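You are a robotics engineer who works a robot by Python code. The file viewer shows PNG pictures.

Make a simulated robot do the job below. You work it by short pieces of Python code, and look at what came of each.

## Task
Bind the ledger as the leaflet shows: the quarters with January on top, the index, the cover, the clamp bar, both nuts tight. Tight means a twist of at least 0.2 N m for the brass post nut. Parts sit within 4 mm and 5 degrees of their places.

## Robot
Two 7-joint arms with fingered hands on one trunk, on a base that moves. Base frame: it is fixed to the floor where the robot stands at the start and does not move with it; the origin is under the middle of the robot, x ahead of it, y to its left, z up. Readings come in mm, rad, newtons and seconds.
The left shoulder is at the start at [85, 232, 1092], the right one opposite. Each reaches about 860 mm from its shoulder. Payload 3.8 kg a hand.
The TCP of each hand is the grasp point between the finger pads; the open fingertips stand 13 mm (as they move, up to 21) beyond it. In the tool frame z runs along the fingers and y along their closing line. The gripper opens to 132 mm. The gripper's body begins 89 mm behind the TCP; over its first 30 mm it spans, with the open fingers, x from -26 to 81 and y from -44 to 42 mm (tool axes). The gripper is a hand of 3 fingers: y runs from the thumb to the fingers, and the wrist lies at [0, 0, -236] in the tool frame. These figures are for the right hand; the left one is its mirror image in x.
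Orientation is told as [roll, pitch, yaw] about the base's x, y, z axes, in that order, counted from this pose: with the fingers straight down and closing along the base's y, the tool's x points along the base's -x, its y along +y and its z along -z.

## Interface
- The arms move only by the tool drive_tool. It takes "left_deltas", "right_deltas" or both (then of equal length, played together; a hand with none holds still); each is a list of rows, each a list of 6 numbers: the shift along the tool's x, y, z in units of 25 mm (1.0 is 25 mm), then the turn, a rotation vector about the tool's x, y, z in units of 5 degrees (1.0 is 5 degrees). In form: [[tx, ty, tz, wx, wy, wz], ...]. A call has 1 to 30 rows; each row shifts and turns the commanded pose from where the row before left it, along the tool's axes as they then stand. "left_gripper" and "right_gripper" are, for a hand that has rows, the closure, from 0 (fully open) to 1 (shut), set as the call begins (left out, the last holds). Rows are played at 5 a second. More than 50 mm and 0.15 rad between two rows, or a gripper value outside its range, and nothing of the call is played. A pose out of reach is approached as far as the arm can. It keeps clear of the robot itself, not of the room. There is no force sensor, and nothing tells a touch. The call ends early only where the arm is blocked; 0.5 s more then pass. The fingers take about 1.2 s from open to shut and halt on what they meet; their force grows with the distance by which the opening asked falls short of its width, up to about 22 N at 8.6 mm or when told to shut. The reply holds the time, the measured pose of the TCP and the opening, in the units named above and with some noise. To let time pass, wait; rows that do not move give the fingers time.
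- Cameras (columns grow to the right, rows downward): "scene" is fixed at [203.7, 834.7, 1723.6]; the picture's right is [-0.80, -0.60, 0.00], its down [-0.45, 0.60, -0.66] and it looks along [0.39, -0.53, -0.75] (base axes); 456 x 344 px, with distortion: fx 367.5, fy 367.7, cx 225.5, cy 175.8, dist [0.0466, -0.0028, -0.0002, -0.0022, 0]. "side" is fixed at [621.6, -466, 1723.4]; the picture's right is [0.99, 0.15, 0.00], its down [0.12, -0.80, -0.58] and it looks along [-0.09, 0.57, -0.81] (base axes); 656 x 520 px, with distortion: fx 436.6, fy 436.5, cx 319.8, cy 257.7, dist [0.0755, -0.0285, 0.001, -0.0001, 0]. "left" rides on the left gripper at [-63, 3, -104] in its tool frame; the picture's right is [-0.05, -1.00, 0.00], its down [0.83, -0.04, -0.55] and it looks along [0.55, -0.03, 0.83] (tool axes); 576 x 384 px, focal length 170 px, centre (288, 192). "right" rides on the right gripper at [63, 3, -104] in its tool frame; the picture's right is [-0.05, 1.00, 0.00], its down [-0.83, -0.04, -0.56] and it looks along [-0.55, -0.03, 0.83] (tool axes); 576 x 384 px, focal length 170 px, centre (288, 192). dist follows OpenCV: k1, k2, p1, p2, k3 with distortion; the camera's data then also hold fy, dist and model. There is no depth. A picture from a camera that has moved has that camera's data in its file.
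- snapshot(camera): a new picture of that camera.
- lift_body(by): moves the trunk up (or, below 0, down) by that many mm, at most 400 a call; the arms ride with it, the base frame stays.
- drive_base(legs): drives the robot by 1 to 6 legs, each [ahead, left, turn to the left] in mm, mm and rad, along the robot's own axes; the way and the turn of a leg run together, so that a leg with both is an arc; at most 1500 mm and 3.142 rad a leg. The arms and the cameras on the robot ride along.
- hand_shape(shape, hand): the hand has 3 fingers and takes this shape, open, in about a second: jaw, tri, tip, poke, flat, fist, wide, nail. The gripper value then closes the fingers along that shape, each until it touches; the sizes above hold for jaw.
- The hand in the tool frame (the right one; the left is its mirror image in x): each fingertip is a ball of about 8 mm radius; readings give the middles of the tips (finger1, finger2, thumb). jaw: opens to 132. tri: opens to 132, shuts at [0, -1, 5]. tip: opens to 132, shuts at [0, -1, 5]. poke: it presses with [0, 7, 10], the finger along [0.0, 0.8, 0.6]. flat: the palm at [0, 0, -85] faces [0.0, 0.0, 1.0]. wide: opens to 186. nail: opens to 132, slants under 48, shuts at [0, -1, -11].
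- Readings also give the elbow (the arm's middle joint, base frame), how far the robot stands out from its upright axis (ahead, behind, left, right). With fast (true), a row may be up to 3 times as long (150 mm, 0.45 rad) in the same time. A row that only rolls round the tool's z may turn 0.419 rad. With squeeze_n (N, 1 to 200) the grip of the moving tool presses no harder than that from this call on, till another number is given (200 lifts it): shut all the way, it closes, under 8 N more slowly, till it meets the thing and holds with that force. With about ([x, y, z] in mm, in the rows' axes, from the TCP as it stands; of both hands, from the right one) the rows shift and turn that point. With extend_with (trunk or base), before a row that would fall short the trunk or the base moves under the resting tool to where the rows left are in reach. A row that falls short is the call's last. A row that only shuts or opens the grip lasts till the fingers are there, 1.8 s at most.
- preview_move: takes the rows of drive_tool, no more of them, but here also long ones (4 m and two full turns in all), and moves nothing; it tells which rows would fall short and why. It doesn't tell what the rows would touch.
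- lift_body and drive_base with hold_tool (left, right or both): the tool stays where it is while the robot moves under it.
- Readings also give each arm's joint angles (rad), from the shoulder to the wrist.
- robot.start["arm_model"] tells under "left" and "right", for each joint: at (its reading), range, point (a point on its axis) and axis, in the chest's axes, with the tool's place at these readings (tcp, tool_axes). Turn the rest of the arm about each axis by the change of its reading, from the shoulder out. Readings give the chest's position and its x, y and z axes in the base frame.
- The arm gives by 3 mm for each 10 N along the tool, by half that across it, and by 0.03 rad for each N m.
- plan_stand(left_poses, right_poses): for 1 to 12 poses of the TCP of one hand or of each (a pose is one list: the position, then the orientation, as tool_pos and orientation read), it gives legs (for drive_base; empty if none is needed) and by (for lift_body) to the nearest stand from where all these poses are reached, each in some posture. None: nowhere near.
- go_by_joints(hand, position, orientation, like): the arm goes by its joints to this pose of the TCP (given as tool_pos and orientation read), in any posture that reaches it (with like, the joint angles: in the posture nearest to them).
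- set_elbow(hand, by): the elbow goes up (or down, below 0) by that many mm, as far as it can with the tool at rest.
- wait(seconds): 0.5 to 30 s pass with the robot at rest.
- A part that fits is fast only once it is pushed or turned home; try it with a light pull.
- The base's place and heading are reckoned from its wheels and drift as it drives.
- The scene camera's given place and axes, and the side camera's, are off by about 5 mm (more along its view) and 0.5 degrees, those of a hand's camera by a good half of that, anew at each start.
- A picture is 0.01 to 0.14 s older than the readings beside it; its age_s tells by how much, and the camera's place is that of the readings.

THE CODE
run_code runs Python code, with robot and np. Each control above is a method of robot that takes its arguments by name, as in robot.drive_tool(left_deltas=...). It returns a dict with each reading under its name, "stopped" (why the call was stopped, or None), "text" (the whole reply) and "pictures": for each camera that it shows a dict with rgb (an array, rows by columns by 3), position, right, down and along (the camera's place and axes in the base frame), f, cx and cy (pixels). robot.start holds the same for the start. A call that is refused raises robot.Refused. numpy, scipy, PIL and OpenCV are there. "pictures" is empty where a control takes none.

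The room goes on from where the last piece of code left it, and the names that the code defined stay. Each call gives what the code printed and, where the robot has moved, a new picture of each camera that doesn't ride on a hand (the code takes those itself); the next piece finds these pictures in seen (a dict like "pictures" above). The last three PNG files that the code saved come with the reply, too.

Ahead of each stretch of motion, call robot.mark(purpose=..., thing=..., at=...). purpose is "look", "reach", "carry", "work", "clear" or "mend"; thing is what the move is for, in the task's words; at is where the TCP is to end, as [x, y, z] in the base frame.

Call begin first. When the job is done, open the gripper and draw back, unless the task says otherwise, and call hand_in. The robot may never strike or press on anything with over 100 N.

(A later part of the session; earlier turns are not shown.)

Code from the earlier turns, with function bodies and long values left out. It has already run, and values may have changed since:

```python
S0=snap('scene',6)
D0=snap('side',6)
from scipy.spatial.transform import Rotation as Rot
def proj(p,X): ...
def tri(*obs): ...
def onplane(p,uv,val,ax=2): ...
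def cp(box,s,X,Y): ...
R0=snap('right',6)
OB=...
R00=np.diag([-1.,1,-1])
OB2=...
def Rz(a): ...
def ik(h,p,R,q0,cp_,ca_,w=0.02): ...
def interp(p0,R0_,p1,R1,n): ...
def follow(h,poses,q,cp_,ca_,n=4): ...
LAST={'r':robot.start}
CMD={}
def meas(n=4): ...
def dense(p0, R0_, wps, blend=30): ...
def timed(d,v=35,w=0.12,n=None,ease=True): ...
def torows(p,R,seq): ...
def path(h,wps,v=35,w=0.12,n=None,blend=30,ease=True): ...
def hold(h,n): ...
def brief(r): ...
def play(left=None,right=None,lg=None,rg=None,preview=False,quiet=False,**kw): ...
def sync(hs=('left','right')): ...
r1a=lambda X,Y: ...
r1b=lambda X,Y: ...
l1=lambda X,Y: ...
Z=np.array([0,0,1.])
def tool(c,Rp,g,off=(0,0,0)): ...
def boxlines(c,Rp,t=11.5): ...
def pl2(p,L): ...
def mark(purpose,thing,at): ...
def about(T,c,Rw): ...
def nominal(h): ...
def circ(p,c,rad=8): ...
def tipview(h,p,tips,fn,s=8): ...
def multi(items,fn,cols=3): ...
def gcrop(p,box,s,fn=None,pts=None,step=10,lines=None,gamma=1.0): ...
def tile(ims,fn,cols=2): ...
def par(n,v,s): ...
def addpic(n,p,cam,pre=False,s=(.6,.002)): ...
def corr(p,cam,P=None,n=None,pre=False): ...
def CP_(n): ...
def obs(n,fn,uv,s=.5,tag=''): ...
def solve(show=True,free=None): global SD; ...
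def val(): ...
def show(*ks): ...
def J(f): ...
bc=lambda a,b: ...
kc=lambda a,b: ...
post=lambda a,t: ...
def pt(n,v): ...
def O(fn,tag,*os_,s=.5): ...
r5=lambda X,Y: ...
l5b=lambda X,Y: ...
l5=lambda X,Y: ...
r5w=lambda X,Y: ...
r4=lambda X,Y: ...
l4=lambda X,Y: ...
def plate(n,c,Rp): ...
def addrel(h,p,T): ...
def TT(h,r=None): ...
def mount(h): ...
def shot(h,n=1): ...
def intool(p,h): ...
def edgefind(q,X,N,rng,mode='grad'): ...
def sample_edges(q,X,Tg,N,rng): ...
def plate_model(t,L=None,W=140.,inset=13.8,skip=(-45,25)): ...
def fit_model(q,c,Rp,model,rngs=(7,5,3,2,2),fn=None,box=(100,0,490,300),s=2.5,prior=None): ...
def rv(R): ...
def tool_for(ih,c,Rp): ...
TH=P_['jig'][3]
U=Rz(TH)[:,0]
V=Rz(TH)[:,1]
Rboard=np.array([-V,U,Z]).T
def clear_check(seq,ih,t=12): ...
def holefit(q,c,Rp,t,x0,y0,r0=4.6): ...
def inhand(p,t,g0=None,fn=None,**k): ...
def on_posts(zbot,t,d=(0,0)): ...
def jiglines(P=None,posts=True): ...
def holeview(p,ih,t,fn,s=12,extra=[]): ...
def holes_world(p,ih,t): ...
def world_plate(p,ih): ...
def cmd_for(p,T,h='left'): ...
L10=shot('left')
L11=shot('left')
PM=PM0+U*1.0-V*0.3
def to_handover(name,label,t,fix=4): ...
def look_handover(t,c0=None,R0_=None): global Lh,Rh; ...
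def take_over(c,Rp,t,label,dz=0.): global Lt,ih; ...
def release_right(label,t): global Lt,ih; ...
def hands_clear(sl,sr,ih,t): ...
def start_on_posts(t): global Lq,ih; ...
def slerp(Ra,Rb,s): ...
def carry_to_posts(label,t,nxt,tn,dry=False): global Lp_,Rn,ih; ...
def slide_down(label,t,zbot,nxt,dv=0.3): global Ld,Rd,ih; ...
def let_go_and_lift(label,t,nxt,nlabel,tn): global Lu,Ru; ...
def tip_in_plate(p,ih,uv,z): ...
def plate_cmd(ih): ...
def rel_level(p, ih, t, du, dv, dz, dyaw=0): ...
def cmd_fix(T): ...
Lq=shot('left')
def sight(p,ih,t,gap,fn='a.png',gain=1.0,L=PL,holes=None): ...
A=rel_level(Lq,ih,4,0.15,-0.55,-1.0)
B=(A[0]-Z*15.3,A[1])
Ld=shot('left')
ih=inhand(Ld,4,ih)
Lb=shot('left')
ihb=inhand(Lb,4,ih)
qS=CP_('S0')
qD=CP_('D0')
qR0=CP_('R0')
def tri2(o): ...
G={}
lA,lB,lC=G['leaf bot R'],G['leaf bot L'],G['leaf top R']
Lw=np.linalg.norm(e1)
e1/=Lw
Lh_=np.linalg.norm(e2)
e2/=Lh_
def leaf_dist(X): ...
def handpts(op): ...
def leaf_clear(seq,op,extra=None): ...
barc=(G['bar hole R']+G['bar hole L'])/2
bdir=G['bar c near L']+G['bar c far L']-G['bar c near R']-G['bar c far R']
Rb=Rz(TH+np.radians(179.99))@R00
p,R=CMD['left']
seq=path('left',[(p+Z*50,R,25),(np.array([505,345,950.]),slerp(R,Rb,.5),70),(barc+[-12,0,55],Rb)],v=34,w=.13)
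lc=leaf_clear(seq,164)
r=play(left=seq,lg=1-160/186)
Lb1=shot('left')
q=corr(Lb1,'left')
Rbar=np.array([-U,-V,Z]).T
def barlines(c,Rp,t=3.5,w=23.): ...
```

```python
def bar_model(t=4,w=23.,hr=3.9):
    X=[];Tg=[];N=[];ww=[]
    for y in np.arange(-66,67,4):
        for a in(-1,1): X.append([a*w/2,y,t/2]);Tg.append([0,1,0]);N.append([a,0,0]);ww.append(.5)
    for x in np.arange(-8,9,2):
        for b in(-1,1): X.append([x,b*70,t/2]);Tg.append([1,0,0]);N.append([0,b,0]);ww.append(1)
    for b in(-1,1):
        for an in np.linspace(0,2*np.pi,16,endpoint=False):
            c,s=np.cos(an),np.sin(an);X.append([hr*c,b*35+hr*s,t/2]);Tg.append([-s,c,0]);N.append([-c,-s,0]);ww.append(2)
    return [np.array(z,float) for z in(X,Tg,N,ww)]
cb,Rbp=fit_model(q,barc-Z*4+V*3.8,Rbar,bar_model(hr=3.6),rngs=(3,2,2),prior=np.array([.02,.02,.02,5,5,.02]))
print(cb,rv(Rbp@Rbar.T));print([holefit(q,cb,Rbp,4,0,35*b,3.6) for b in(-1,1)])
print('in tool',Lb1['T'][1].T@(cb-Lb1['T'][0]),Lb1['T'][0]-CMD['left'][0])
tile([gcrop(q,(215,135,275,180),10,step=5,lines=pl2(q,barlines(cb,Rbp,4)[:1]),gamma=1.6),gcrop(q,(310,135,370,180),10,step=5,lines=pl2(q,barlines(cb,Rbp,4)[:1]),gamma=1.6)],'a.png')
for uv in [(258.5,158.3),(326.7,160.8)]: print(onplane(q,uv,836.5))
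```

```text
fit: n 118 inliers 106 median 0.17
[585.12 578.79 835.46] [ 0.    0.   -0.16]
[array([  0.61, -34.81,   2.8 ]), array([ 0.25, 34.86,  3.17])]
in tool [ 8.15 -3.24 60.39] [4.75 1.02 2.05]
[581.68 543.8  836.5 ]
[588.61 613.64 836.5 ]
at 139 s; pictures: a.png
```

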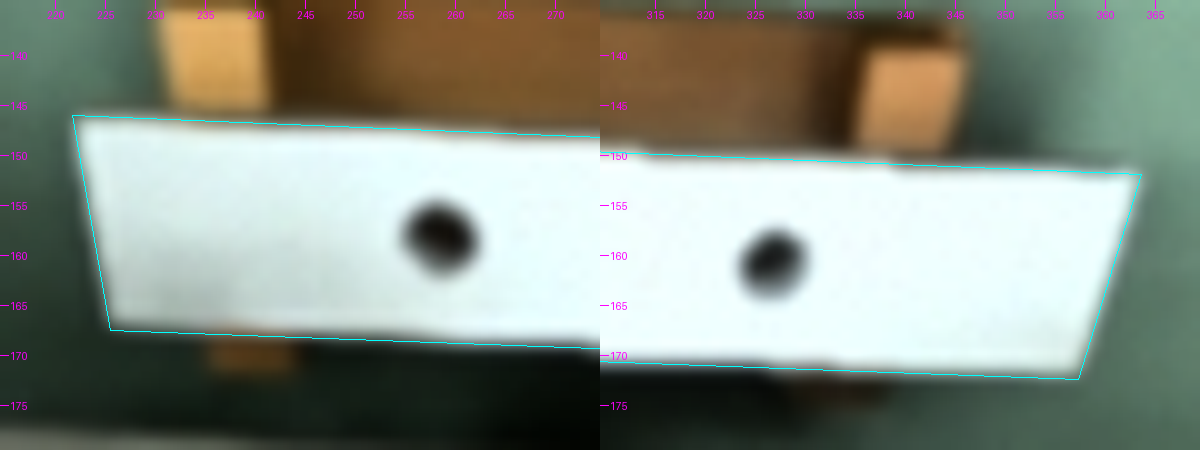

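```python
Tb=(np.array([cb[0],cb[1],835.7]),Rz(TH+np.radians(180-0.16))@R00)
Tc=cmd_for(Lb1,Tb);Tc=(Tc[0]+np.array([1,0,0.5]),Tc[1])
print(leaf_clear([Tb],156))
r=play(left=path('left',[(Tc[0]+Z*18,Tc[1]),Tc],v=14,blend=12),lg=1-155/186);print(r['left_fingertips'])
Lb2=shot('left');qt=intool(Lb2,'left')
gB=np.diag([1.,-1,-1])
ihB=fit_model(qt,[0,0,0.5],gB,bar_model(hr=3.6),rngs=(7,5,3,2,2),prior=np.array([.02,.02,.02,.02,2,.02]))
print(ihB[0],rv(ihB[1]@gB))
gcrop(qt,(130,110,450,250),3.6,'a.png',step=50,lines=pl2(qt,barlines(*ihB,4)[:1]))
```

```text
[8]
t 140.4 stopped None
left [584.  578.2 836.5] dev [2.63 0.43 2.35] [ 0.59 -0.33 -0.3 ] open 153.0 q [ 1.31  1.9  -1.12  1.71 -1.31  1.26  1.64]
right [ 498.7 -230.2 1093.1] dev [-1.3 -0.2  3.1] [ 0.07  0.17 -0.04] open 15.6 q [ 2.4   1.84 -1.06  2.37  2.06 -1.78 -0.33]
[[-12.3, 84.9, -0.9], [12.4, 85.2, -1.5], [0.4, -86.2, -2.9]]
fit: n 118 inliers 118 median 0.15
[-0.25  0.67  2.33] [-0.04 -0.21  0.04]
at 140 s; pictures: scene, side, a.png
```

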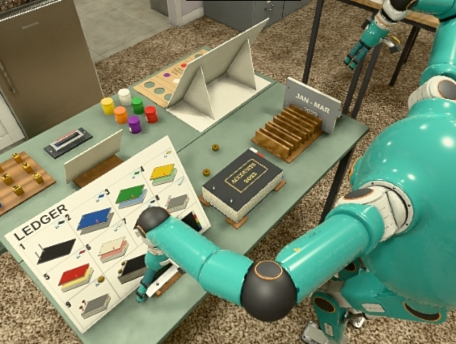

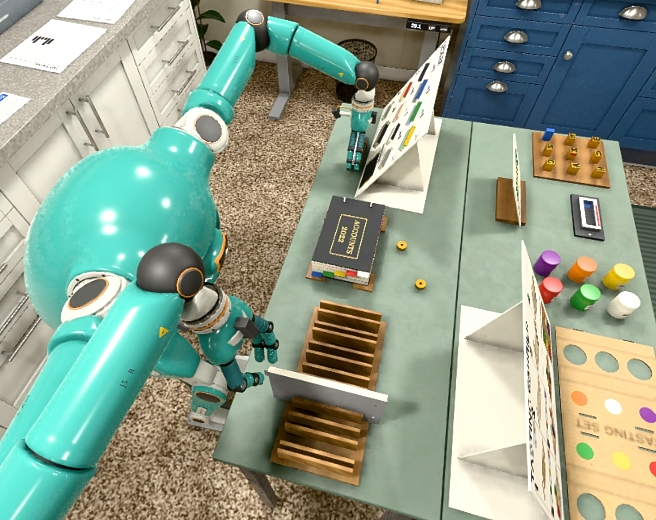

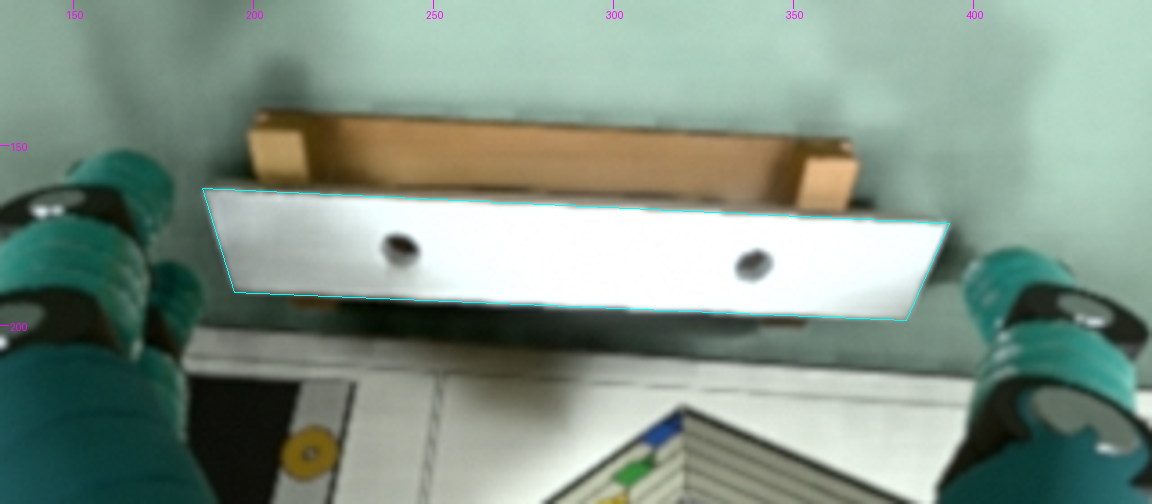

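```python
p,R=CMD['left']
r=play(left=[(p-Z*1.2,R)],lg=1.0,quiet=True);print(r['left_opening'],r['left_fingertips'])
Lb3=shot('left');qt=intool(Lb3,'left')
prB=np.array([.02,.02,.02,.02,.3,.02])
ihB=fit_model(qt,ihB[0],ihB[1],bar_model(hr=3.6),rngs=(5,3,2,2),prior=prB);print(ihB[0],rv(ihB[1]@gB))
assert 128<r['left_opening']<142
mark('carry','clamp bar',PM*[1,1,0]+Z*886)
p,R=CMD['left']
r=play(left=path('left',[(p+Z*14,R,6),(p+Z*35-U*10,R)],v=12));print(r['left_opening'],r['left_fingertips'])
Lb4=shot('left');qt=intool(Lb4,'left')
ihB=fit_model(qt,ihB[0],ihB[1],bar_model(hr=3.6),rngs=(5,3,2,2),prior=prB);print(ihB[0],rv(ihB[1]@gB))
gcrop(qt,(130,110,450,250),3.6,'a.png',step=50,lines=pl2(qt,barlines(*ihB,4)[:1]))
```

```text
141.7 [[-12.1, 78.2, 2.9], [11.9, 79.9, 1.7], [-0.2, -79.0, 2.4]]
fit: n 118 inliers 116 median 0.17
[-0.85 -0.22  0.76] [-0.42 -0.97  0.4 ]
t 142.6 stopped None
left [574.3 578.3 870.1] dev [ 2.88 -0.46  2.15] [ 0.59 -0.33 -0.3 ] open 94.2 q [ 1.34  1.96 -1.09  1.73 -1.27  1.33  1.62]
right [ 498.6 -230.2 1093.1] dev [-1.4 -0.2  3.1] [ 0.07  0.17 -0.04] open 15.6 q [ 2.4   1.84 -1.06  2.37  2.06 -1.78 -0.33]
94.2 [[-12.4, 59.2, 6.3], [12.3, 58.3, 5.0], [0.5, -55.1, 4.7]]
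fit: n 98 inliers 43 median 0.91
[4.59 1.73 7.41] [  3.65 -10.26   0.02]
at 143 s; pictures: scene, side, a.png
```

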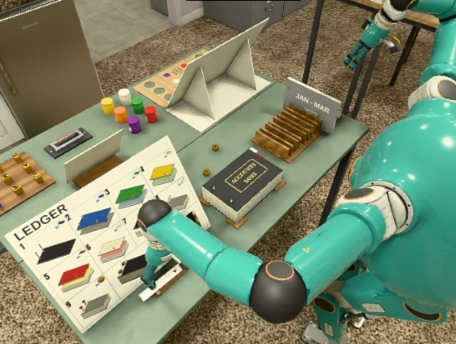

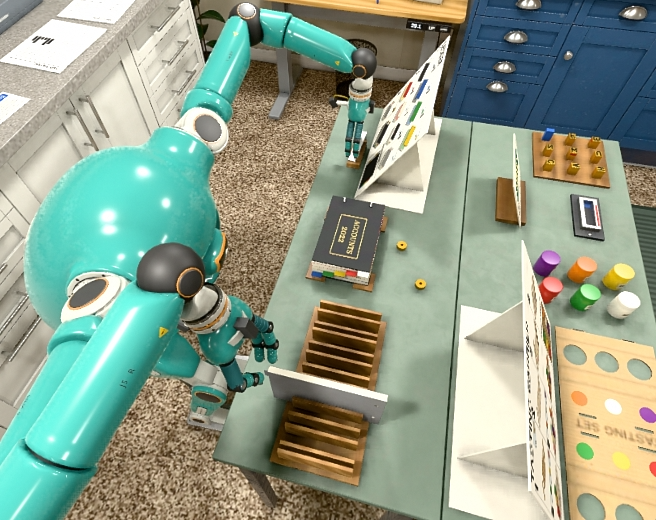

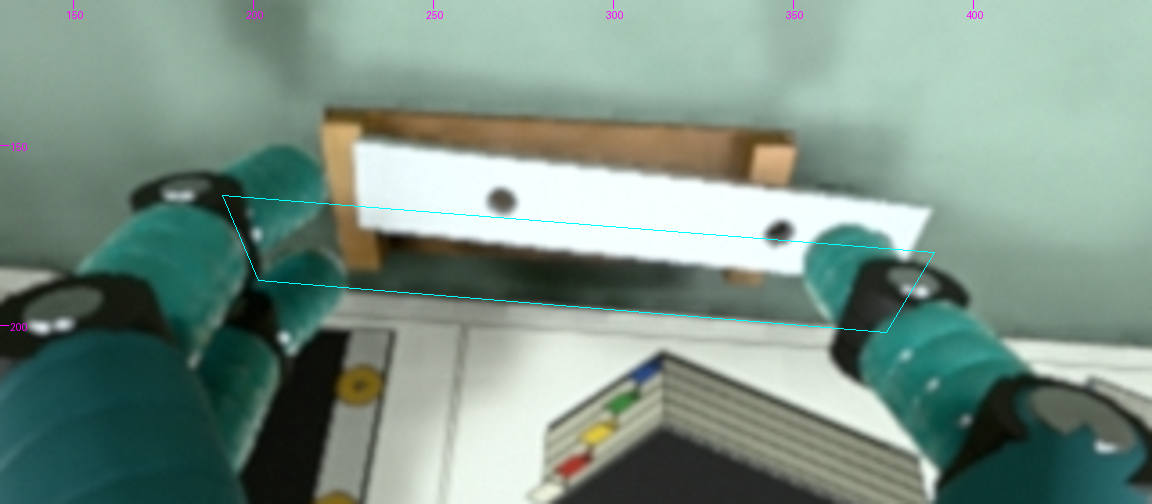

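```python
q=corr(Lb4,'left')
h1=onplane(q,cp((130,110),3.6,502,201),837);h2=onplane(q,cp((130,110),3.6,780,234),837);print(h1,h2,np.linalg.norm(h2-h1))
d=h2-h1;yaw=np.arctan2(-d[0],d[1]);print(np.degrees(yaw))
cb2,Rbp2=fit_model(q,(h1+h2)/2-Z*2,Rz(yaw-TH)@Rbar,bar_model(hr=3.6),rngs=(3,2,2),prior=np.array([.02,.02,.02,.3,1,.02]))
print(cb2,rv(Rbp2@Rbar.T),Lb4['T'][0]-CMD['left'][0])
gcrop(q,(190,120,410,215),5,'a.png',step=50,lines=pl2(q,barlines(cb2,Rbp2,4)[:1]))
```

```text
[576.01 560.05 837.  ] [588.49 629.51 837.  ] 70.57136769853105
-10.191449050941312
fit: n 117 inliers 108 median 0.15
[581.96 594.52 835.8 ] [ 0.19  0.08 -4.07] [2.8  0.37 2.61]
at 143 s; pictures: a.png
```

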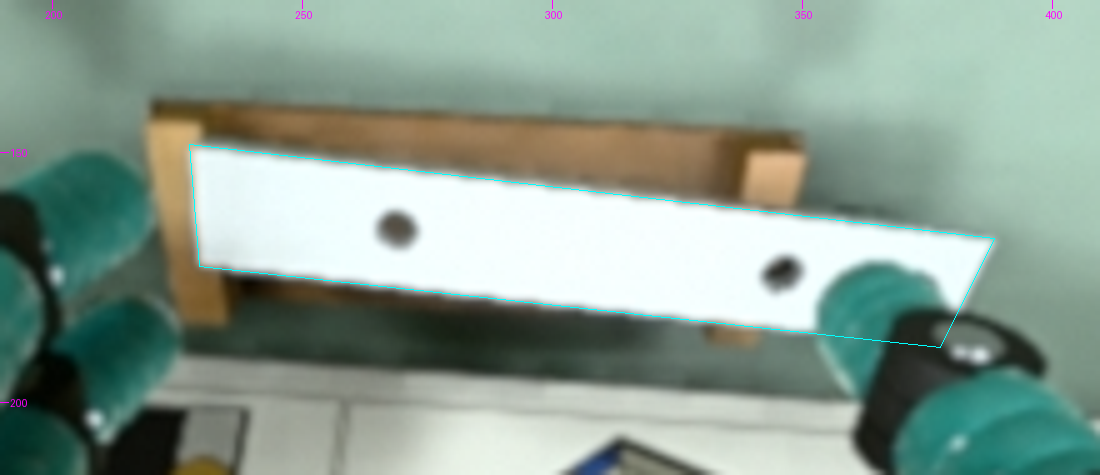

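```python
byaw=TH+np.radians(-4.2)
Rb2=Rz(byaw+np.pi/2)@R00
Tg2=(np.array([cb2[0],cb2[1],835.3+4.3]),Rb2)
def handpts2(op):
    y=op/2+8.5
    S=[([x,y,5],8) for x in(-12,12)]+[([0,-y-.5,4],8)]+[([x,y+12.5,-10],9) for x in(-12,12)]+[([0,-y-9,-15],9.5)]+[([x,y*.6+31,-45],12) for x in(-12,12)]+[([0,-y*.6-31,-47],13)]
    S+=[([x,s*44,z],0) for s in(-1,1) for x in(-30,28) for z in(-89,-140,-236)]+[([-81,s*25,z],0) for s in(-1,0,1) for z in(-89,-119,-140)]
    return np.array([s[0] for s in S],float),np.array([s[1] for s in S],float)
def leaf_clear2(seq,op,extra=None):
    H,rr=handpts2(op)
    if extra is not None: H=np.r_[H,extra];rr=np.r_[rr,np.zeros(len(extra))]
    return [round((leaf_dist(p+H@R.T)-rr).min()) for p,R in seq]
H_=cmd_for(Lb4,(Tg2[0]+Z*24-U*2,Rb2))
seq=path('left',[H_],w=.135);print(leaf_clear2(seq,60),leaf_clear2([Tg2],33))
mark('mend','clamp bar',Tg2[0])
r=play(left=seq,lg=1-34/186);print(r['left_fingertips'])
Lb5=shot('left');q=corr(Lb5,'left')
cb3,Rbp3=fit_model(q,cb2,Rbp2,bar_model(hr=3.6),rngs=(5,3,2,2),prior=np.array([.02,.02,.02,.3,1,.02]))
print(cb3,rv(Rbp3@Rbar.T),Lb5['T'][0]-CMD['left'][0])
gcrop(q,(190,0,400,260),3.6,'a.png',step=50,lines=pl2(q,barlines(cb3,Rbp3,4)[:1]))
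```

```text
[41, 45, 41, 37, 32, 28, 24, 21, 18, 15, 13, 12, 11, 11] [8]
t 146.2 stopped None
left [578.9 594.6 863.5] dev [1.74 0.25 2.51] [ 0.26 -0.14 -0.35] open 33.6 q [ 1.27  1.94 -1.04  1.66 -1.26  1.32 -0.08]
right [ 498.6 -230.3 1093.1] dev [-1.4 -0.3  3.1] [ 0.07  0.17 -0.04] open 15.6 q [ 2.4   1.84 -1.06  2.37  2.06 -1.78 -0.33]
[[-12.3, 24.9, 4.9], [11.9, 24.9, 4.8], [0.3, -25.8, 3.7]]
fit: n 118 inliers 111 median 0.2
[580.49 592.38 835.15] [-1.34  0.12 -4.11] [1.89 0.06 2.44]
at 146 s; pictures: scene, side, a.png
```

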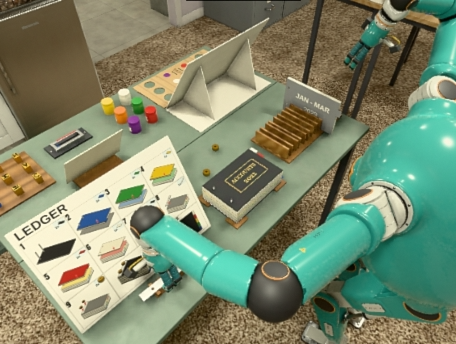

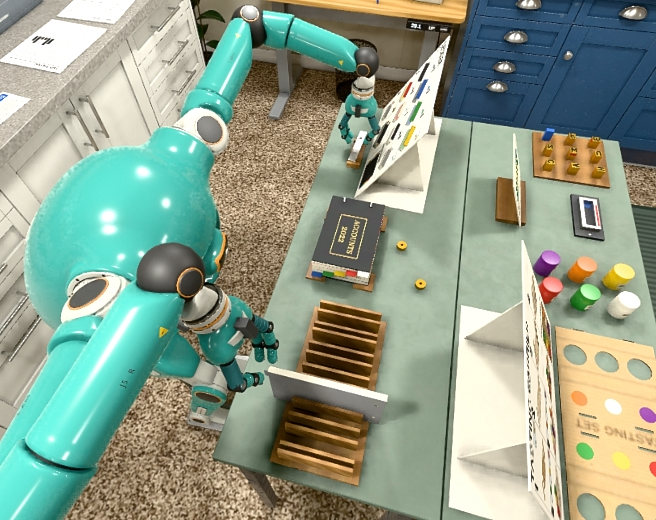

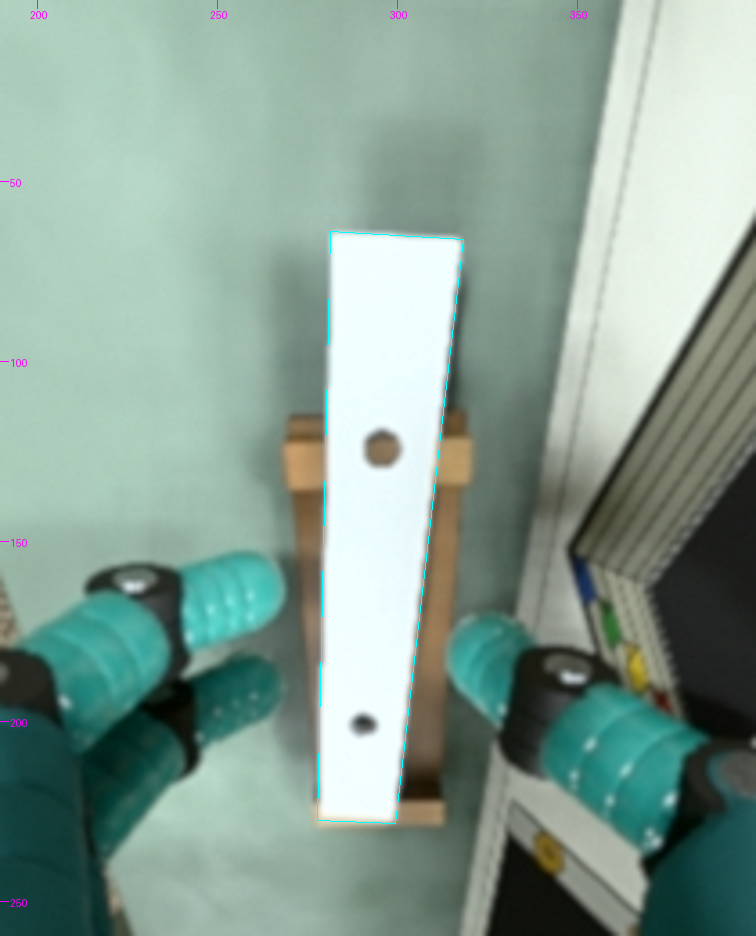

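```python
T=cmd_for(Lb5,(np.array([cb3[0],cb3[1],839.3])-U*0.3,Rz(TH+np.radians(-4.1)+np.pi/2)@R00))
r=play(left=path('left',[T],v=9),quiet=True)
Lb6=shot('left');qt=intool(Lb6,'left')
gB2=np.array([[0,-1,0],[-1,0,0],[0,0,-1.]]);print(np.linalg.det(gB2))
prB=np.array([.02,.02,.02,.3,.02,.02])
def barfit(p,g0,rngs=(5,3,2,2)):
    qt=intool(p,'left');m=bar_model(hr=3.7);keep=~((np.abs(m[0][:,0])>11)&(m[0][:,1]>-30)&(m[0][:,1]<25));m=[a[keep] for a in m]
    g=fit_model(qt,*g0,m,rngs=rngs,prior=prB);print('bar in tool',g[0],rv(g[1]@gB2.T));return g
ihB=barfit(Lb6,(np.array([0,0,4.2]),gB2))
assert 2<ihB[0][2]<6 and abs(ihB[0][1])<3
r=play(left=hold('left',1),lg=1.0,quiet=True);print(r['time_s'],r['left_opening'],r['left_fingertips'])
Lb7=shot('left');ihB=barfit(Lb7,ihB);qt=intool(Lb7,'left')
gcrop(qt,(190,40,400,280),3.6,'a.png',step=50,lines=pl2(qt,barlines(*ihB,4)[:1]))
```

```text
1.0
fit: n 92 inliers 86 median 0.19
bar in tool [0.96 1.26 4.04] [-2.28  0.89 -0.06]
148.8 19.5 [[-11.4, 17.3, 5.1], [11.6, 16.4, 5.2], [0.8, -17.8, 3.3]]
fit: n 92 inliers 87 median 0.19
bar in tool [ 1.05 -0.02  3.33] [-1.42  0.67  0.06]
at 149 s; pictures: scene, side, a.png
```

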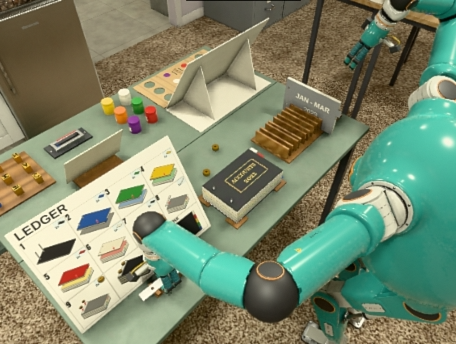

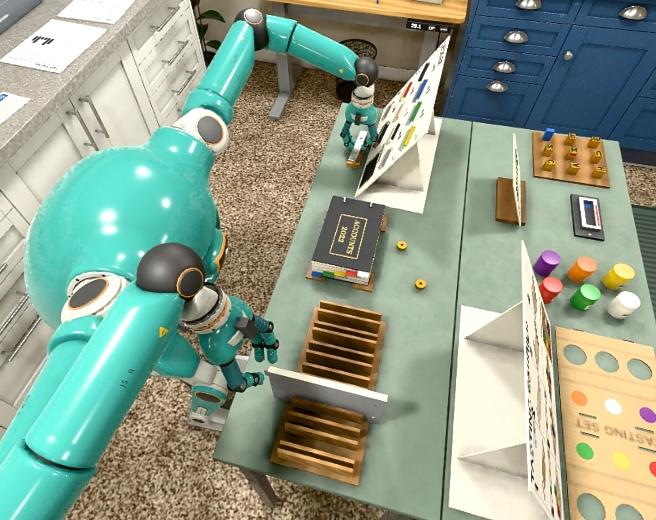

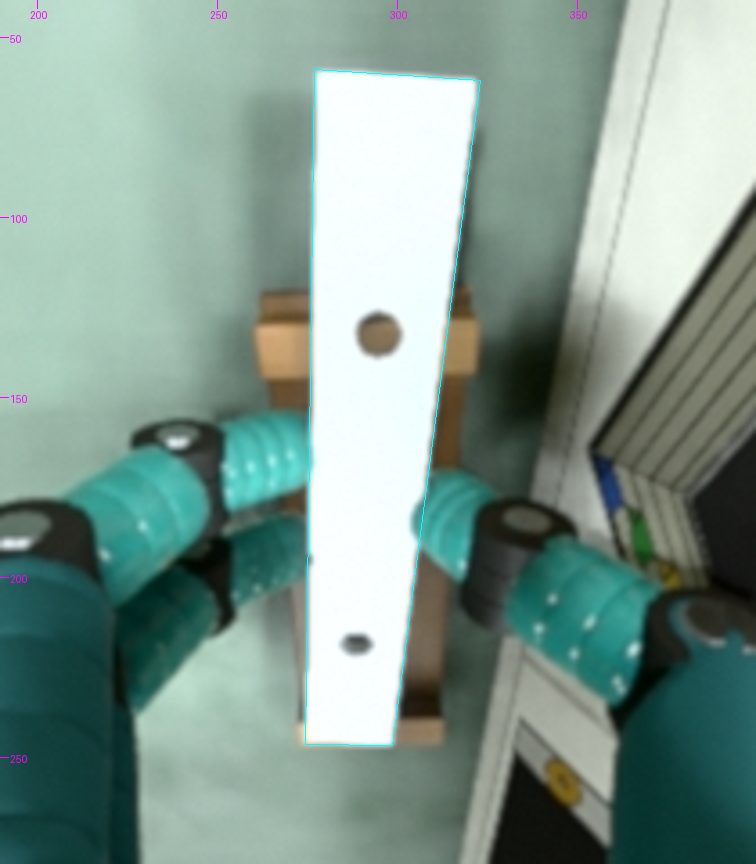

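```python
mark('carry','clamp bar',PM*[1,1,0]+Z*895)
p,R=CMD['left']
r=play(left=path('left',[(p+Z*12,R,6),(p+Z*28-U*8,R)],v=10),quiet=True);print(r['left_opening'])
Lb8=shot('left');ihB=barfit(Lb8,ihB)
assert r['left_opening']>17 and ihB[0][2]<6.5
Rput=Rz(TH)@R00
RbarW=Rput@gB2; print(RbarW)
def bar_goal(ihB,zbot): return tool_for(ihB,PM*[1,1,0]+Z*(zbot+2),RbarW)
Tab=cmd_fix(bar_goal(ihB,908));p,R=CMD['left']
seq=path('left',[(np.array([535,520,925.]),slerp(R,Tab[1],.2),50),(np.array([530,370,945.]),slerp(R,Tab[1],.7),60),(Tab[0]+Z*22,Tab[1],15),Tab],v=30,w=.12)
ends=np.array([[x,y,4] for x in(-70,70) for y in(-12,12)],float)
lc=leaf_clear2(seq,20,ends);print(lc,[round(s[0][2]) for s in seq]);assert min(lc)>14
r=play(left=seq);print(r['left_opening'])
Lb9=shot('left');ihB=barfit(Lb9,ihB)
def bar_world(p,ihB):
    pm,Rm=p['T']
    for b in(-1,1):
        X=pm+Rm@(ihB[0]+ihB[1]@[0,35*b,-2]);d=X-PM;d=d-U*35*np.sign(d@U);print('hole',b,'off u,v',np.array([d@U,d@V]),'bottom z %.1f'%X[2])
    print('tilt',rv(Rm@ihB[1]@RbarW.T))
bar_world(Lb9,ihB)
q=corr(Lb9,'left');cw,Rw=world_plate(Lb9,ihB)
gcrop(q,(170,30,420,290),3.6,'a.png',step=50,lines=pl2(q,barlines(cw,Rw,4)[:1]+boxlines(on_posts(879.5,4),Rboard,4)[1:]+jiglines()[1:]))
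```

```text
19.5
fit: n 92 inliers 87 median 0.24
bar in tool [ 1.1  -0.05  3.96] [0.08 0.87 0.1 ]
[[-0.1  1.   0. ]
 [-1.  -0.1  0. ]
 [ 0.   0.   1. ]]
[42, 55, 69, 75, 75, 72, 66, 62, 57, 49, 39, 31, 24, 39, 37, 34] [872, 886, 902, 916, 925, 931, 934, 937, 940, 941, 942, 942, 940, 937, 925, 914]
t 153.8 stopped None
left [606.7 312.2 915. ] dev [0.44 0.28 1.32] [ 0.15 -0.37 -0.54] open 19.4 q [ 1.59  1.42 -0.83  2.05 -1.44  1.73 -0.64]
right [ 498.5 -230.1 1093.2] dev [-1.5 -0.1  3.2] [ 0.07  0.17 -0.04] open 15.6 q [ 2.41  1.83 -1.06  2.37  2.07 -1.79 -0.33]
19.4
fit: n 90 inliers 67 median 0.3
bar in tool [ 0.91 -0.03  3.72] [-9.22  0.73 -0.02]
hole -1 off u,v [-0.86  1.5 ] bottom z 909.3
hole 1 off u,v [-0.86  1.21] bottom z 909.6
tilt [ 9.18 -1.15 -0.22]
at 154 s; pictures: scene, side, a.png
```

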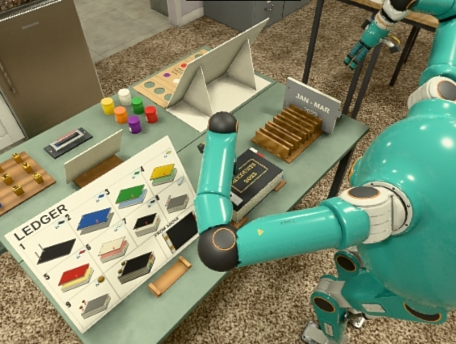

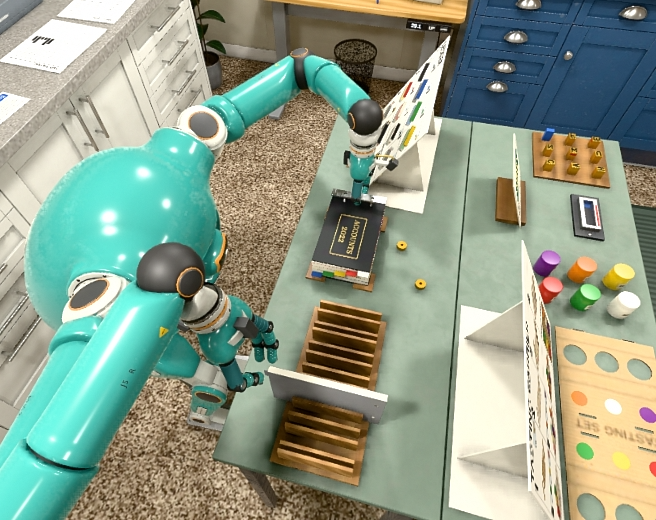

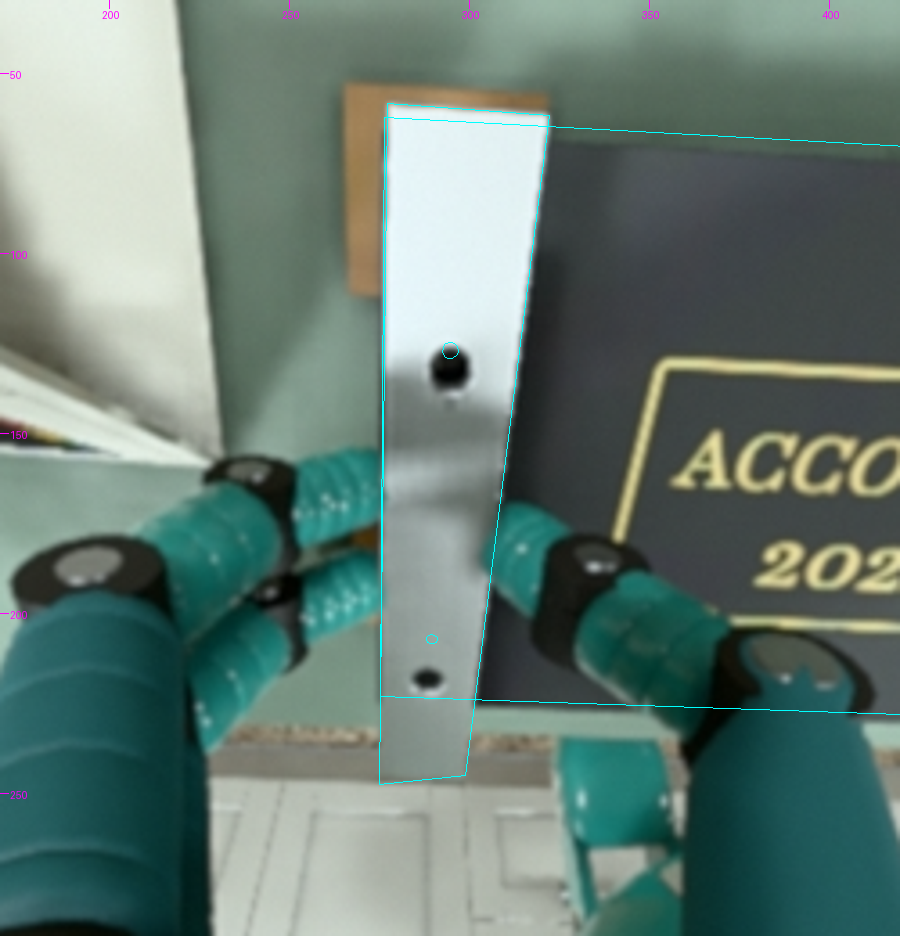

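```python
P_=val()
X=onplane(q,cp((170,30),3.6,345,85),kc(1,1)(P_)[2]-1.5);d=X-kc(1,1)(P_);print('bracket corner off',d@U,d@V)
q11=corr(L11,'left');X1=onplane(q11,cp((120,0),3,836,55),kc(1,1)(P_)[2]-1.5);d=X1-kc(1,1)(P_);print('same in L11',d@U,d@V)
for uv in [(243,38.4),(360.2,46.5)]:
    d=onplane(q11,uv,896)-PM;print('L11 tip',d@U,d@V)
# cover edges and gold frame, seen now and at the release
qb=corr(Lb,'left')
def uvw(X): d=X-PM;return np.array([d@U,d@V])
for XY in [(560,141),(700,149),(880,160),(500,703),(760,712)]: print('edge',uvw(onplane(q,cp((170,30),3.6,*XY),883.5)))
print('gold far-left now',uvw(onplane(q,cp((170,30),3.6,662,362),883.5)))
qd=corr(Ld,'left');print('gold far-left before',uvw(onplane(qd,cp((120,0),2,461,286),886.7)))
for XY in [(200,47),(546,76)]: print('tip before',uvw(onplane(qd,cp((120,0),2,*XY),896)))
```

```text
bracket corner off -1.3609206150093494 0.4849071394342297
same in L11 1.3580403016800058 0.5697517412247443
L11 tip -35.15098907052637 0.6744669444248108
L11 tip 34.650244436732855 0.7733584667718789
edge [ 67.96 -17.83]
edge [ 67.92 -43.54]
edge [ 67.76 -77.07]
edge [-70.9  -22.38]
edge [ -71.03 -102.66]
gold far-left now [ 30.47 -46.15]
gold far-left before [ 32.36 -46.94]
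tip before [-35.12   0.94]
tip before [34.6   0.07]
at 154 s; pictures: none, as the robot has not moved
```

```python
def bar_rel(p,ihB,du,dv,dz,frac=1.0,dyaw=0):
    cw,Rw=world_plate(p,ihB);w=Rot.from_matrix(RbarW@Rw.T).as_rotvec()*[1,1,0];w=(w@U)*U*frac+(w@V)*V
    cc,Rcc=plate_cmd(ihB);hm=cc+Rcc@[0,0,-2]
    T=about(CMD['left'],hm,Rz(dyaw)@Rot.from_rotvec(w).as_matrix());return (T[0]+U*du+V*dv+Z*dz,T[1])
A=bar_rel(Lb9,ihB,-1.0,-.35,-10.8,frac=.9,dyaw=np.radians(.2));print(leaf_clear2([A],20,ends))
r=play(left=path('left',[A],n=3,ease=False),lg=1.0,squeeze_n=9);print(r['left_fingertips'])
Lb10=shot('left');ihB=barfit(Lb10,ihB);bar_world(Lb10,ihB)
sight(Lb10,ihB,4,2.7,holes=[(0,35),(0,-35)])
gcrop(Lb10,(220,30,400,290),2.6,'b.png',step=50,lines=pl2(intool(Lb10,'left'),barlines(*ihB,4)[:1]))
```

```text
[25]
t 154.9 stopped None
left [606.8 313.4 904.2] dev [1.47 0.91 1.35] [ 0.25 -0.2  -0.3 ] open 18.7 q [ 1.49  1.48 -0.78  2.02 -1.36  1.59 -0.74]
right [ 498.6 -230.4 1093.1] dev [-1.4 -0.4  3.1] [ 0.07  0.17 -0.04] open 15.6 q [ 2.4   1.83 -1.06  2.36  2.07 -1.79 -0.33]
[[-11.4, 17.3, 5.1], [11.6, 16.4, 5.2], [0.2, -16.5, 4.1]]
fit: n 92 inliers 84 median 0.21
bar in tool [0.9  0.21 3.63] [-7.58  0.61  0.14]
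hole -1 off u,v [-1.13  1.73] bottom z 898.2
hole 1 off u,v [-1.13  1.76] bottom z 898.0
tilt [-0.58  0.16  0.03]
at 155 s; pictures: scene, side, a.png, b.png
```

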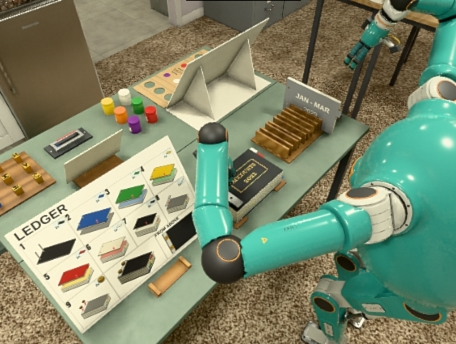

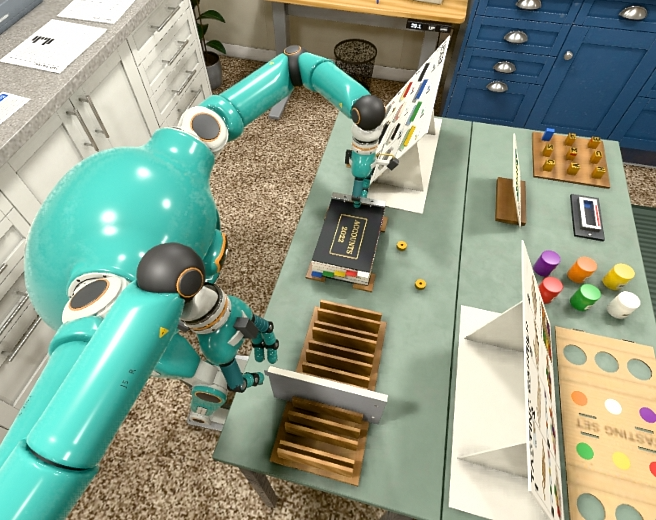

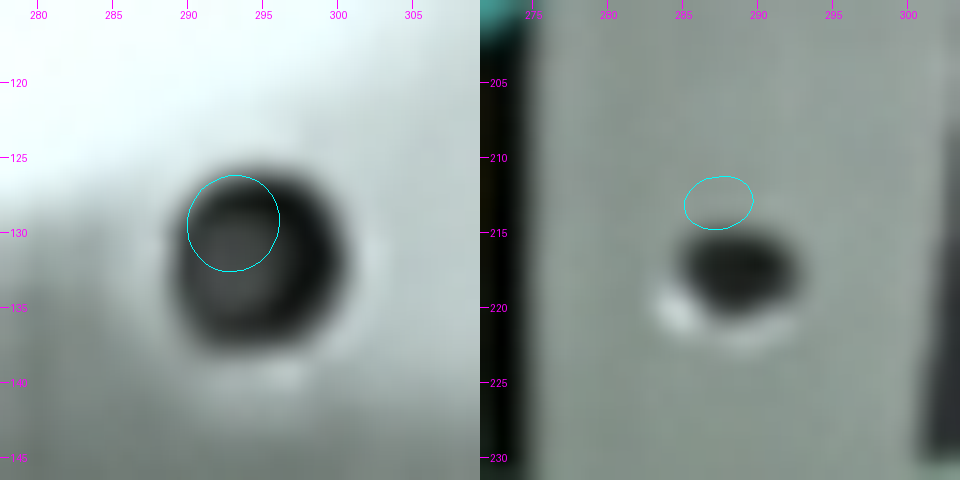

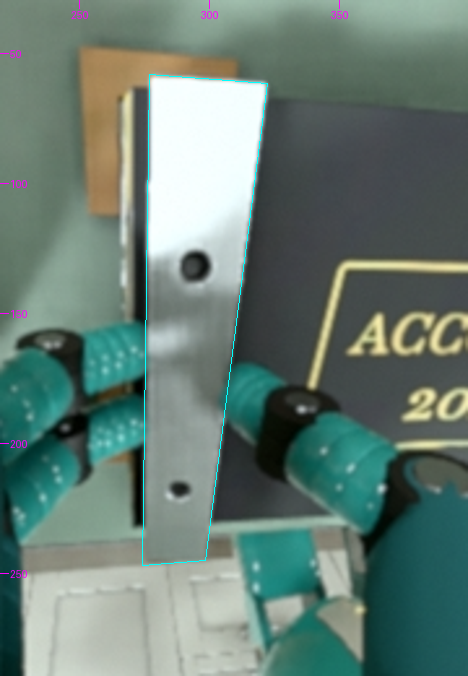

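```python
A=bar_rel(Lb10,ihB,-1.4,-.4,-0.3,frac=0.0)
B=(A[0]-Z*4.3,A[1]);cc=B[0]+B[1]@ihB[0]
C=about(B,cc,Rot.from_rotvec(U*np.radians(5)).as_matrix());C=(C[0]-Z*2.2,C[1])
r=play(left=[A,A]+timed(dense(*A,[B,C],blend=0),n=4,ease=False));print(r['left_fingertips'])
Lb11=shot('left');ihB=barfit(Lb11,ihB);bar_world(Lb11,ihB)
sight(Lb11,ihB,4,-5,holes=[(0,35),(0,-35)])
```

```text
t 156.4 stopped None
left [606.1 312.9 899.5] dev [2.24 0.98 3.43] [ 0.22 -0.34 -0.2 ] open 18.7 q [ 1.52  1.45 -0.81  2.05 -1.43  1.66 -0.67]
right [ 498.2 -230.5 1093. ] dev [-1.8 -0.5  3. ] [ 0.07  0.17 -0.04] open 15.6 q [ 2.4   1.83 -1.06  2.37  2.07 -1.79 -0.33]
[[-11.4, 17.3, 5.1], [11.6, 16.4, 5.2], [0.2, -18.2, 4.2]]
fit: n 91 inliers 85 median 0.14
bar in tool [ 0.98 -0.43  4.25] [-1.7   0.56  0.22]
hole -1 off u,v [-2.23  0.39] bottom z 893.0
hole 1 off u,v [-2.23  0.41] bottom z 893.4
tilt [-1.52 -0.13  0.01]
at 156 s; pictures: scene, side, a.png
```

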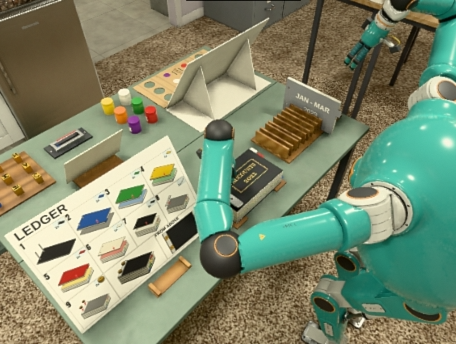

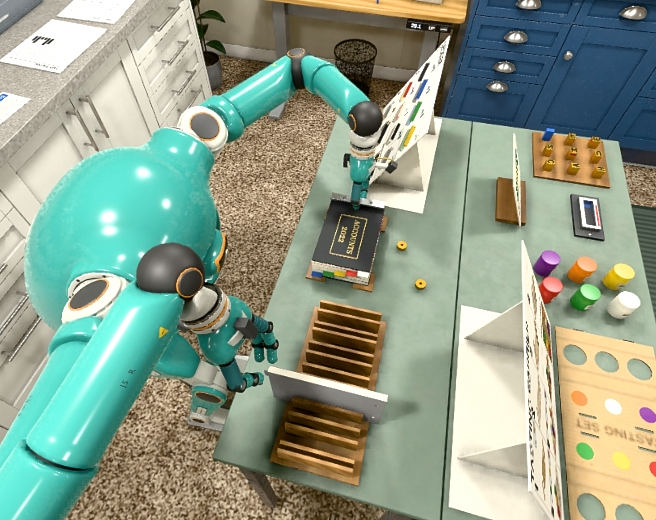

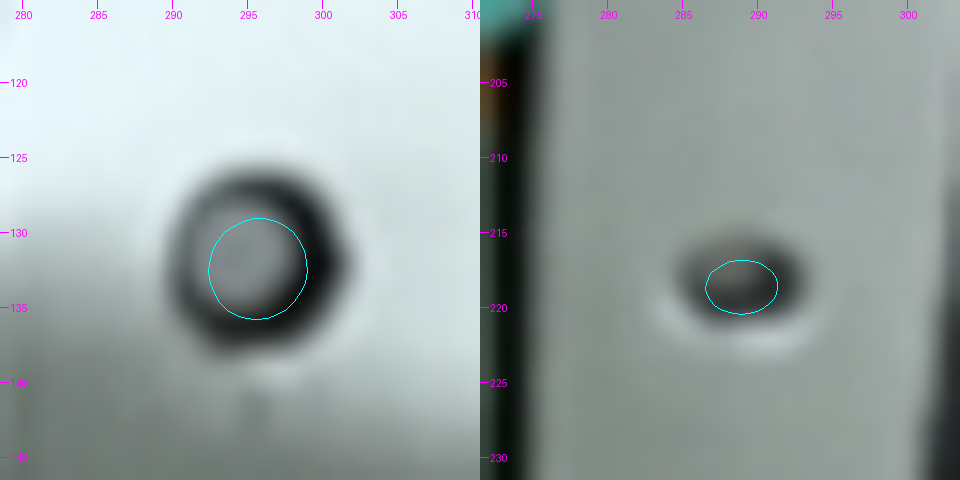

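```python
mark('clear','clamp bar',CMD['left'][0]+Z*45)
r=play(left=hold('left',1),lg=1-34/186);print(r['left_fingertips'])
Lb12=shot('left');ih12=barfit(Lb12,(ihB[0]+[0,0,9],gB2),rngs=(7,5,3,2,2));bar_world(Lb12,ih12)
gcrop(Lb12,(220,30,400,290),3.4,'a.png',step=50,lines=pl2(intool(Lb12,'left'),barlines(*ih12,4)[:1]))
```

```text
t 157.9 stopped None
left [605.6 311.6 898.5] dev [ 1.74 -0.32  2.43] [ 0.17 -0.33 -0.32] open 37.6 q [ 1.52  1.45 -0.81  2.05 -1.44  1.65 -0.67]
right [ 498.5 -230.3 1093.2] dev [-1.5 -0.3  3.2] [ 0.07  0.17 -0.04] open 15.6 q [ 2.41  1.83 -1.06  2.36  2.07 -1.79 -0.33]
[[-12.0, 25.0, 4.6], [12.4, 24.0, 4.9], [0.2, -29.0, 4.1]]
fit: n 92 inliers 75 median 0.16
bar in tool [ 0.43  0.92 11.48] [-0.45  1.3   0.01]
hole -1 off u,v [-1.64  0.33] bottom z 884.7
hole 1 off u,v [-1.64  0.45] bottom z 884.1
tilt [-2.78  0.75  0.11]
at 158 s; pictures: scene, side, a.png
```

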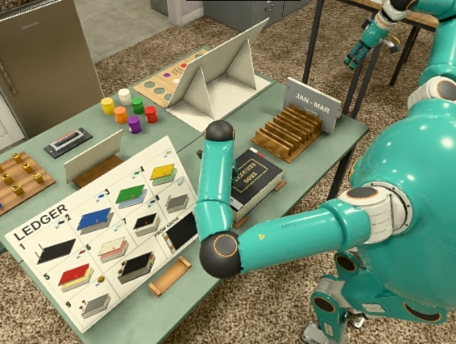

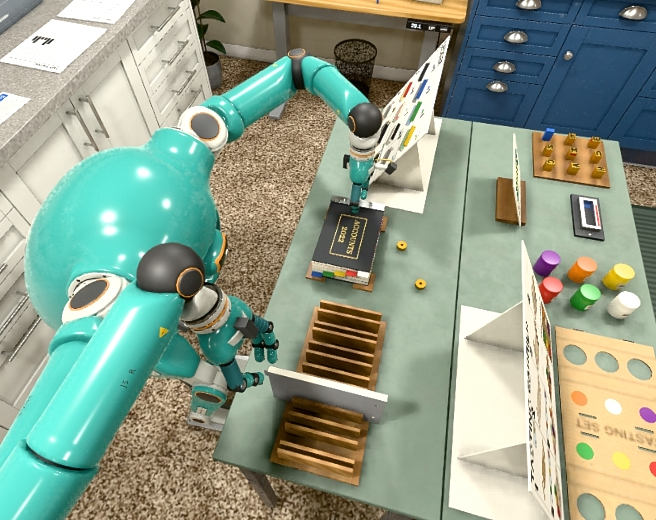

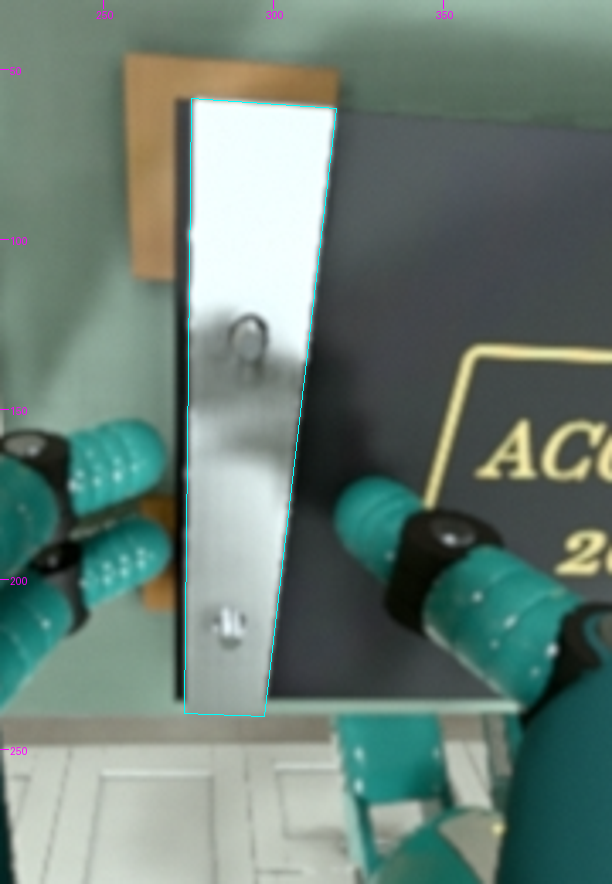

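```python
def ring(c,r,n=40,R=np.eye(3)): return [np.array(c)+R@np.array([r*np.cos(a),r*np.sin(a),0]) for a in np.linspace(0,2*np.pi,n)]
q10=corr(L10,'left');q11=corr(L11,'left')
n1,e=tri((q10,cp((100,0),1.8,686,318)),(q11,cp((120,0),3,873,405)),(corr(Ld,'left'),cp((120,0),2,630,300)));print(n1,e,P_['nut1'])
n2,e=tri((q10,cp((100,0),1.8,659,475)),(CP_('R1'),r1b(121,764)[1]),(CP_('R4'),r4(787,521)[1]));print(n2,e,P_['nut2'])
L_=lambda qq,c:[proj(qq,ring(c,13)),proj(qq,ring(c-Z*14,13)),proj(qq,ring(c,3))]
tile([gcrop(q10,(440,140,520,205),7,lines=L_(q10,n1)),gcrop(q11,(385,112,435,153),11,lines=L_(q11,n1)),gcrop(q10,(435,238,490,280),10,lines=L_(q10,n2))],'a.png')
c=np.array(LAST['r']['chest position']);ca=np.array(LAST['r']['chest axes']).T
RY=lambda y:Rz(TH+np.radians(y))@R00
PN=PM-U*35;PF=PM+U*35
at=lambda P,z:np.array([P[0],P[1],z])
follow('left',[('up',at(PM,940),RY(0)),('w',at(n1,920),RY(90)),('nut1',at(n1,836),RY(160)),('w',at(n1,940),RY(160)),('PN',at(PN,910),RY(190)),('PN',at(PN,905),RY(90)),('PN',at(PN,905),RY(-10)),('PN',at(PN,905),RY(-120)),('w',at(PN,950),RY(-90)),('nut2',at(n2,836),RY(0)),('PF',at(PF,910),RY(10)),('PF',at(PF,905),RY(-120))],np.array(LAST['r']['left_joint angles']),c,ca)
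for nm,P in [('near',PN),('far',PF)]: print(nm,[(y,leaf_clear2([(at(P,902),RY(y))],36)[0]) for y in range(-140,210,15)])
```

```text
[733.24 231.98 832.86] [0.35425475309933724, 0.8223339322299736, 0.5503546893983757] [730.33 232.39 836.39]
[780.4  122.46 834.7 ] [0.31169472510582086, 0.24390855928585595, 0.5376357856796058] [778.89 121.94 836.3 ]
left up [ 1.64  1.41 -0.81  2.01 -1.39  1.79 -0.64] err 0.0 0.000 worst 0.0 elbow [ 433.  545. 1106.]
left w [ 1.83  0.98 -0.98  1.45 -1.6   1.81  0.78] err 0.0 0.000 worst 0.0 elbow [ 526.  436. 1087.]
left nut1 [ 1.68  0.95 -1.    1.48 -1.71  1.69  2.  ] err 0.0 0.000 worst 0.0 elbow [ 521.  441. 1042.]
left w [ 1.85  0.97 -0.94  1.44 -1.61  1.86  2.  ] err 0.0 0.000 worst 0.0 elbow [ 528.  432. 1092.]
left PN [ 1.55  1.49 -0.81  2.17 -1.4   1.69  2.73] err 0.0 0.000 worst 0.0 elbow [ 408.  562. 1105.]
left PN [ 1.49  1.47 -0.75  2.17 -1.42  1.72  0.99] err 0.0 0.000 worst 0.0 elbow [ 409.  562. 1094.]
left PN [ 1.44  1.44 -0.68  2.17 -1.43  1.75 -0.75] err 0.0 0.000 worst 0.0 elbow [ 411.  561. 1084.]
left PN [ 1.39  1.41 -0.61  2.17 -1.45  1.79 -2.67] err 0.0 0.000 worst 0.0 elbow [ 414.  559. 1073.]
left w [ 1.51  1.43 -0.61  2.13 -1.35  1.86 -2.13] err 0.0 0.000 worst 0.0 elbow [ 419.  555. 1094.]
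left nut2 [ 1.8   0.56 -0.96  1.05 -1.86  1.72 -0.85] err 0.0 0.000 worst 0.0 elbow [ 558.  319. 1035.]
left PF [ 1.51  1.25 -0.69  1.89 -1.55  1.86 -0.53] err 0.0 0.000 worst 0.0 elbow [ 456.  526. 1060.]
left PF [ 1.5   1.25 -0.69  1.9  -1.56  1.86 -2.8 ] err 0.0 0.000 worst 0.0 elbow [ 455.  527. 1057.]
near [(-140, 73), (-125, 70), (-110, 63), (-95, 55), (-80, 47), (-65, 42), (-50, 42), (-35, 43), (-20, 42), (-5, 44), (10, 42), (25, 43), (40, 45), (55, 41), (70, 52), (85, 67), (100, 57), (115, 49), (130, 45), (145, 47), (160, 51), (175, 56), (190, 61), (205, 67)]
far [(-140, 36), (-125, 44), (-110, 53), (-95, 43), (-80, 32), (-65, 26), (-50, 18), (-35, 11), (-20, 10), (-5, 10), (10, 10), (25, 10), (40, 4), (55, 4), (70, 7), (85, 8), (100, 27), (115, 25), (130, 28), (145, 18), (160, 11), (175, 11), (190, 18), (205, 28)]
at 158 s; pictures: a.png
```

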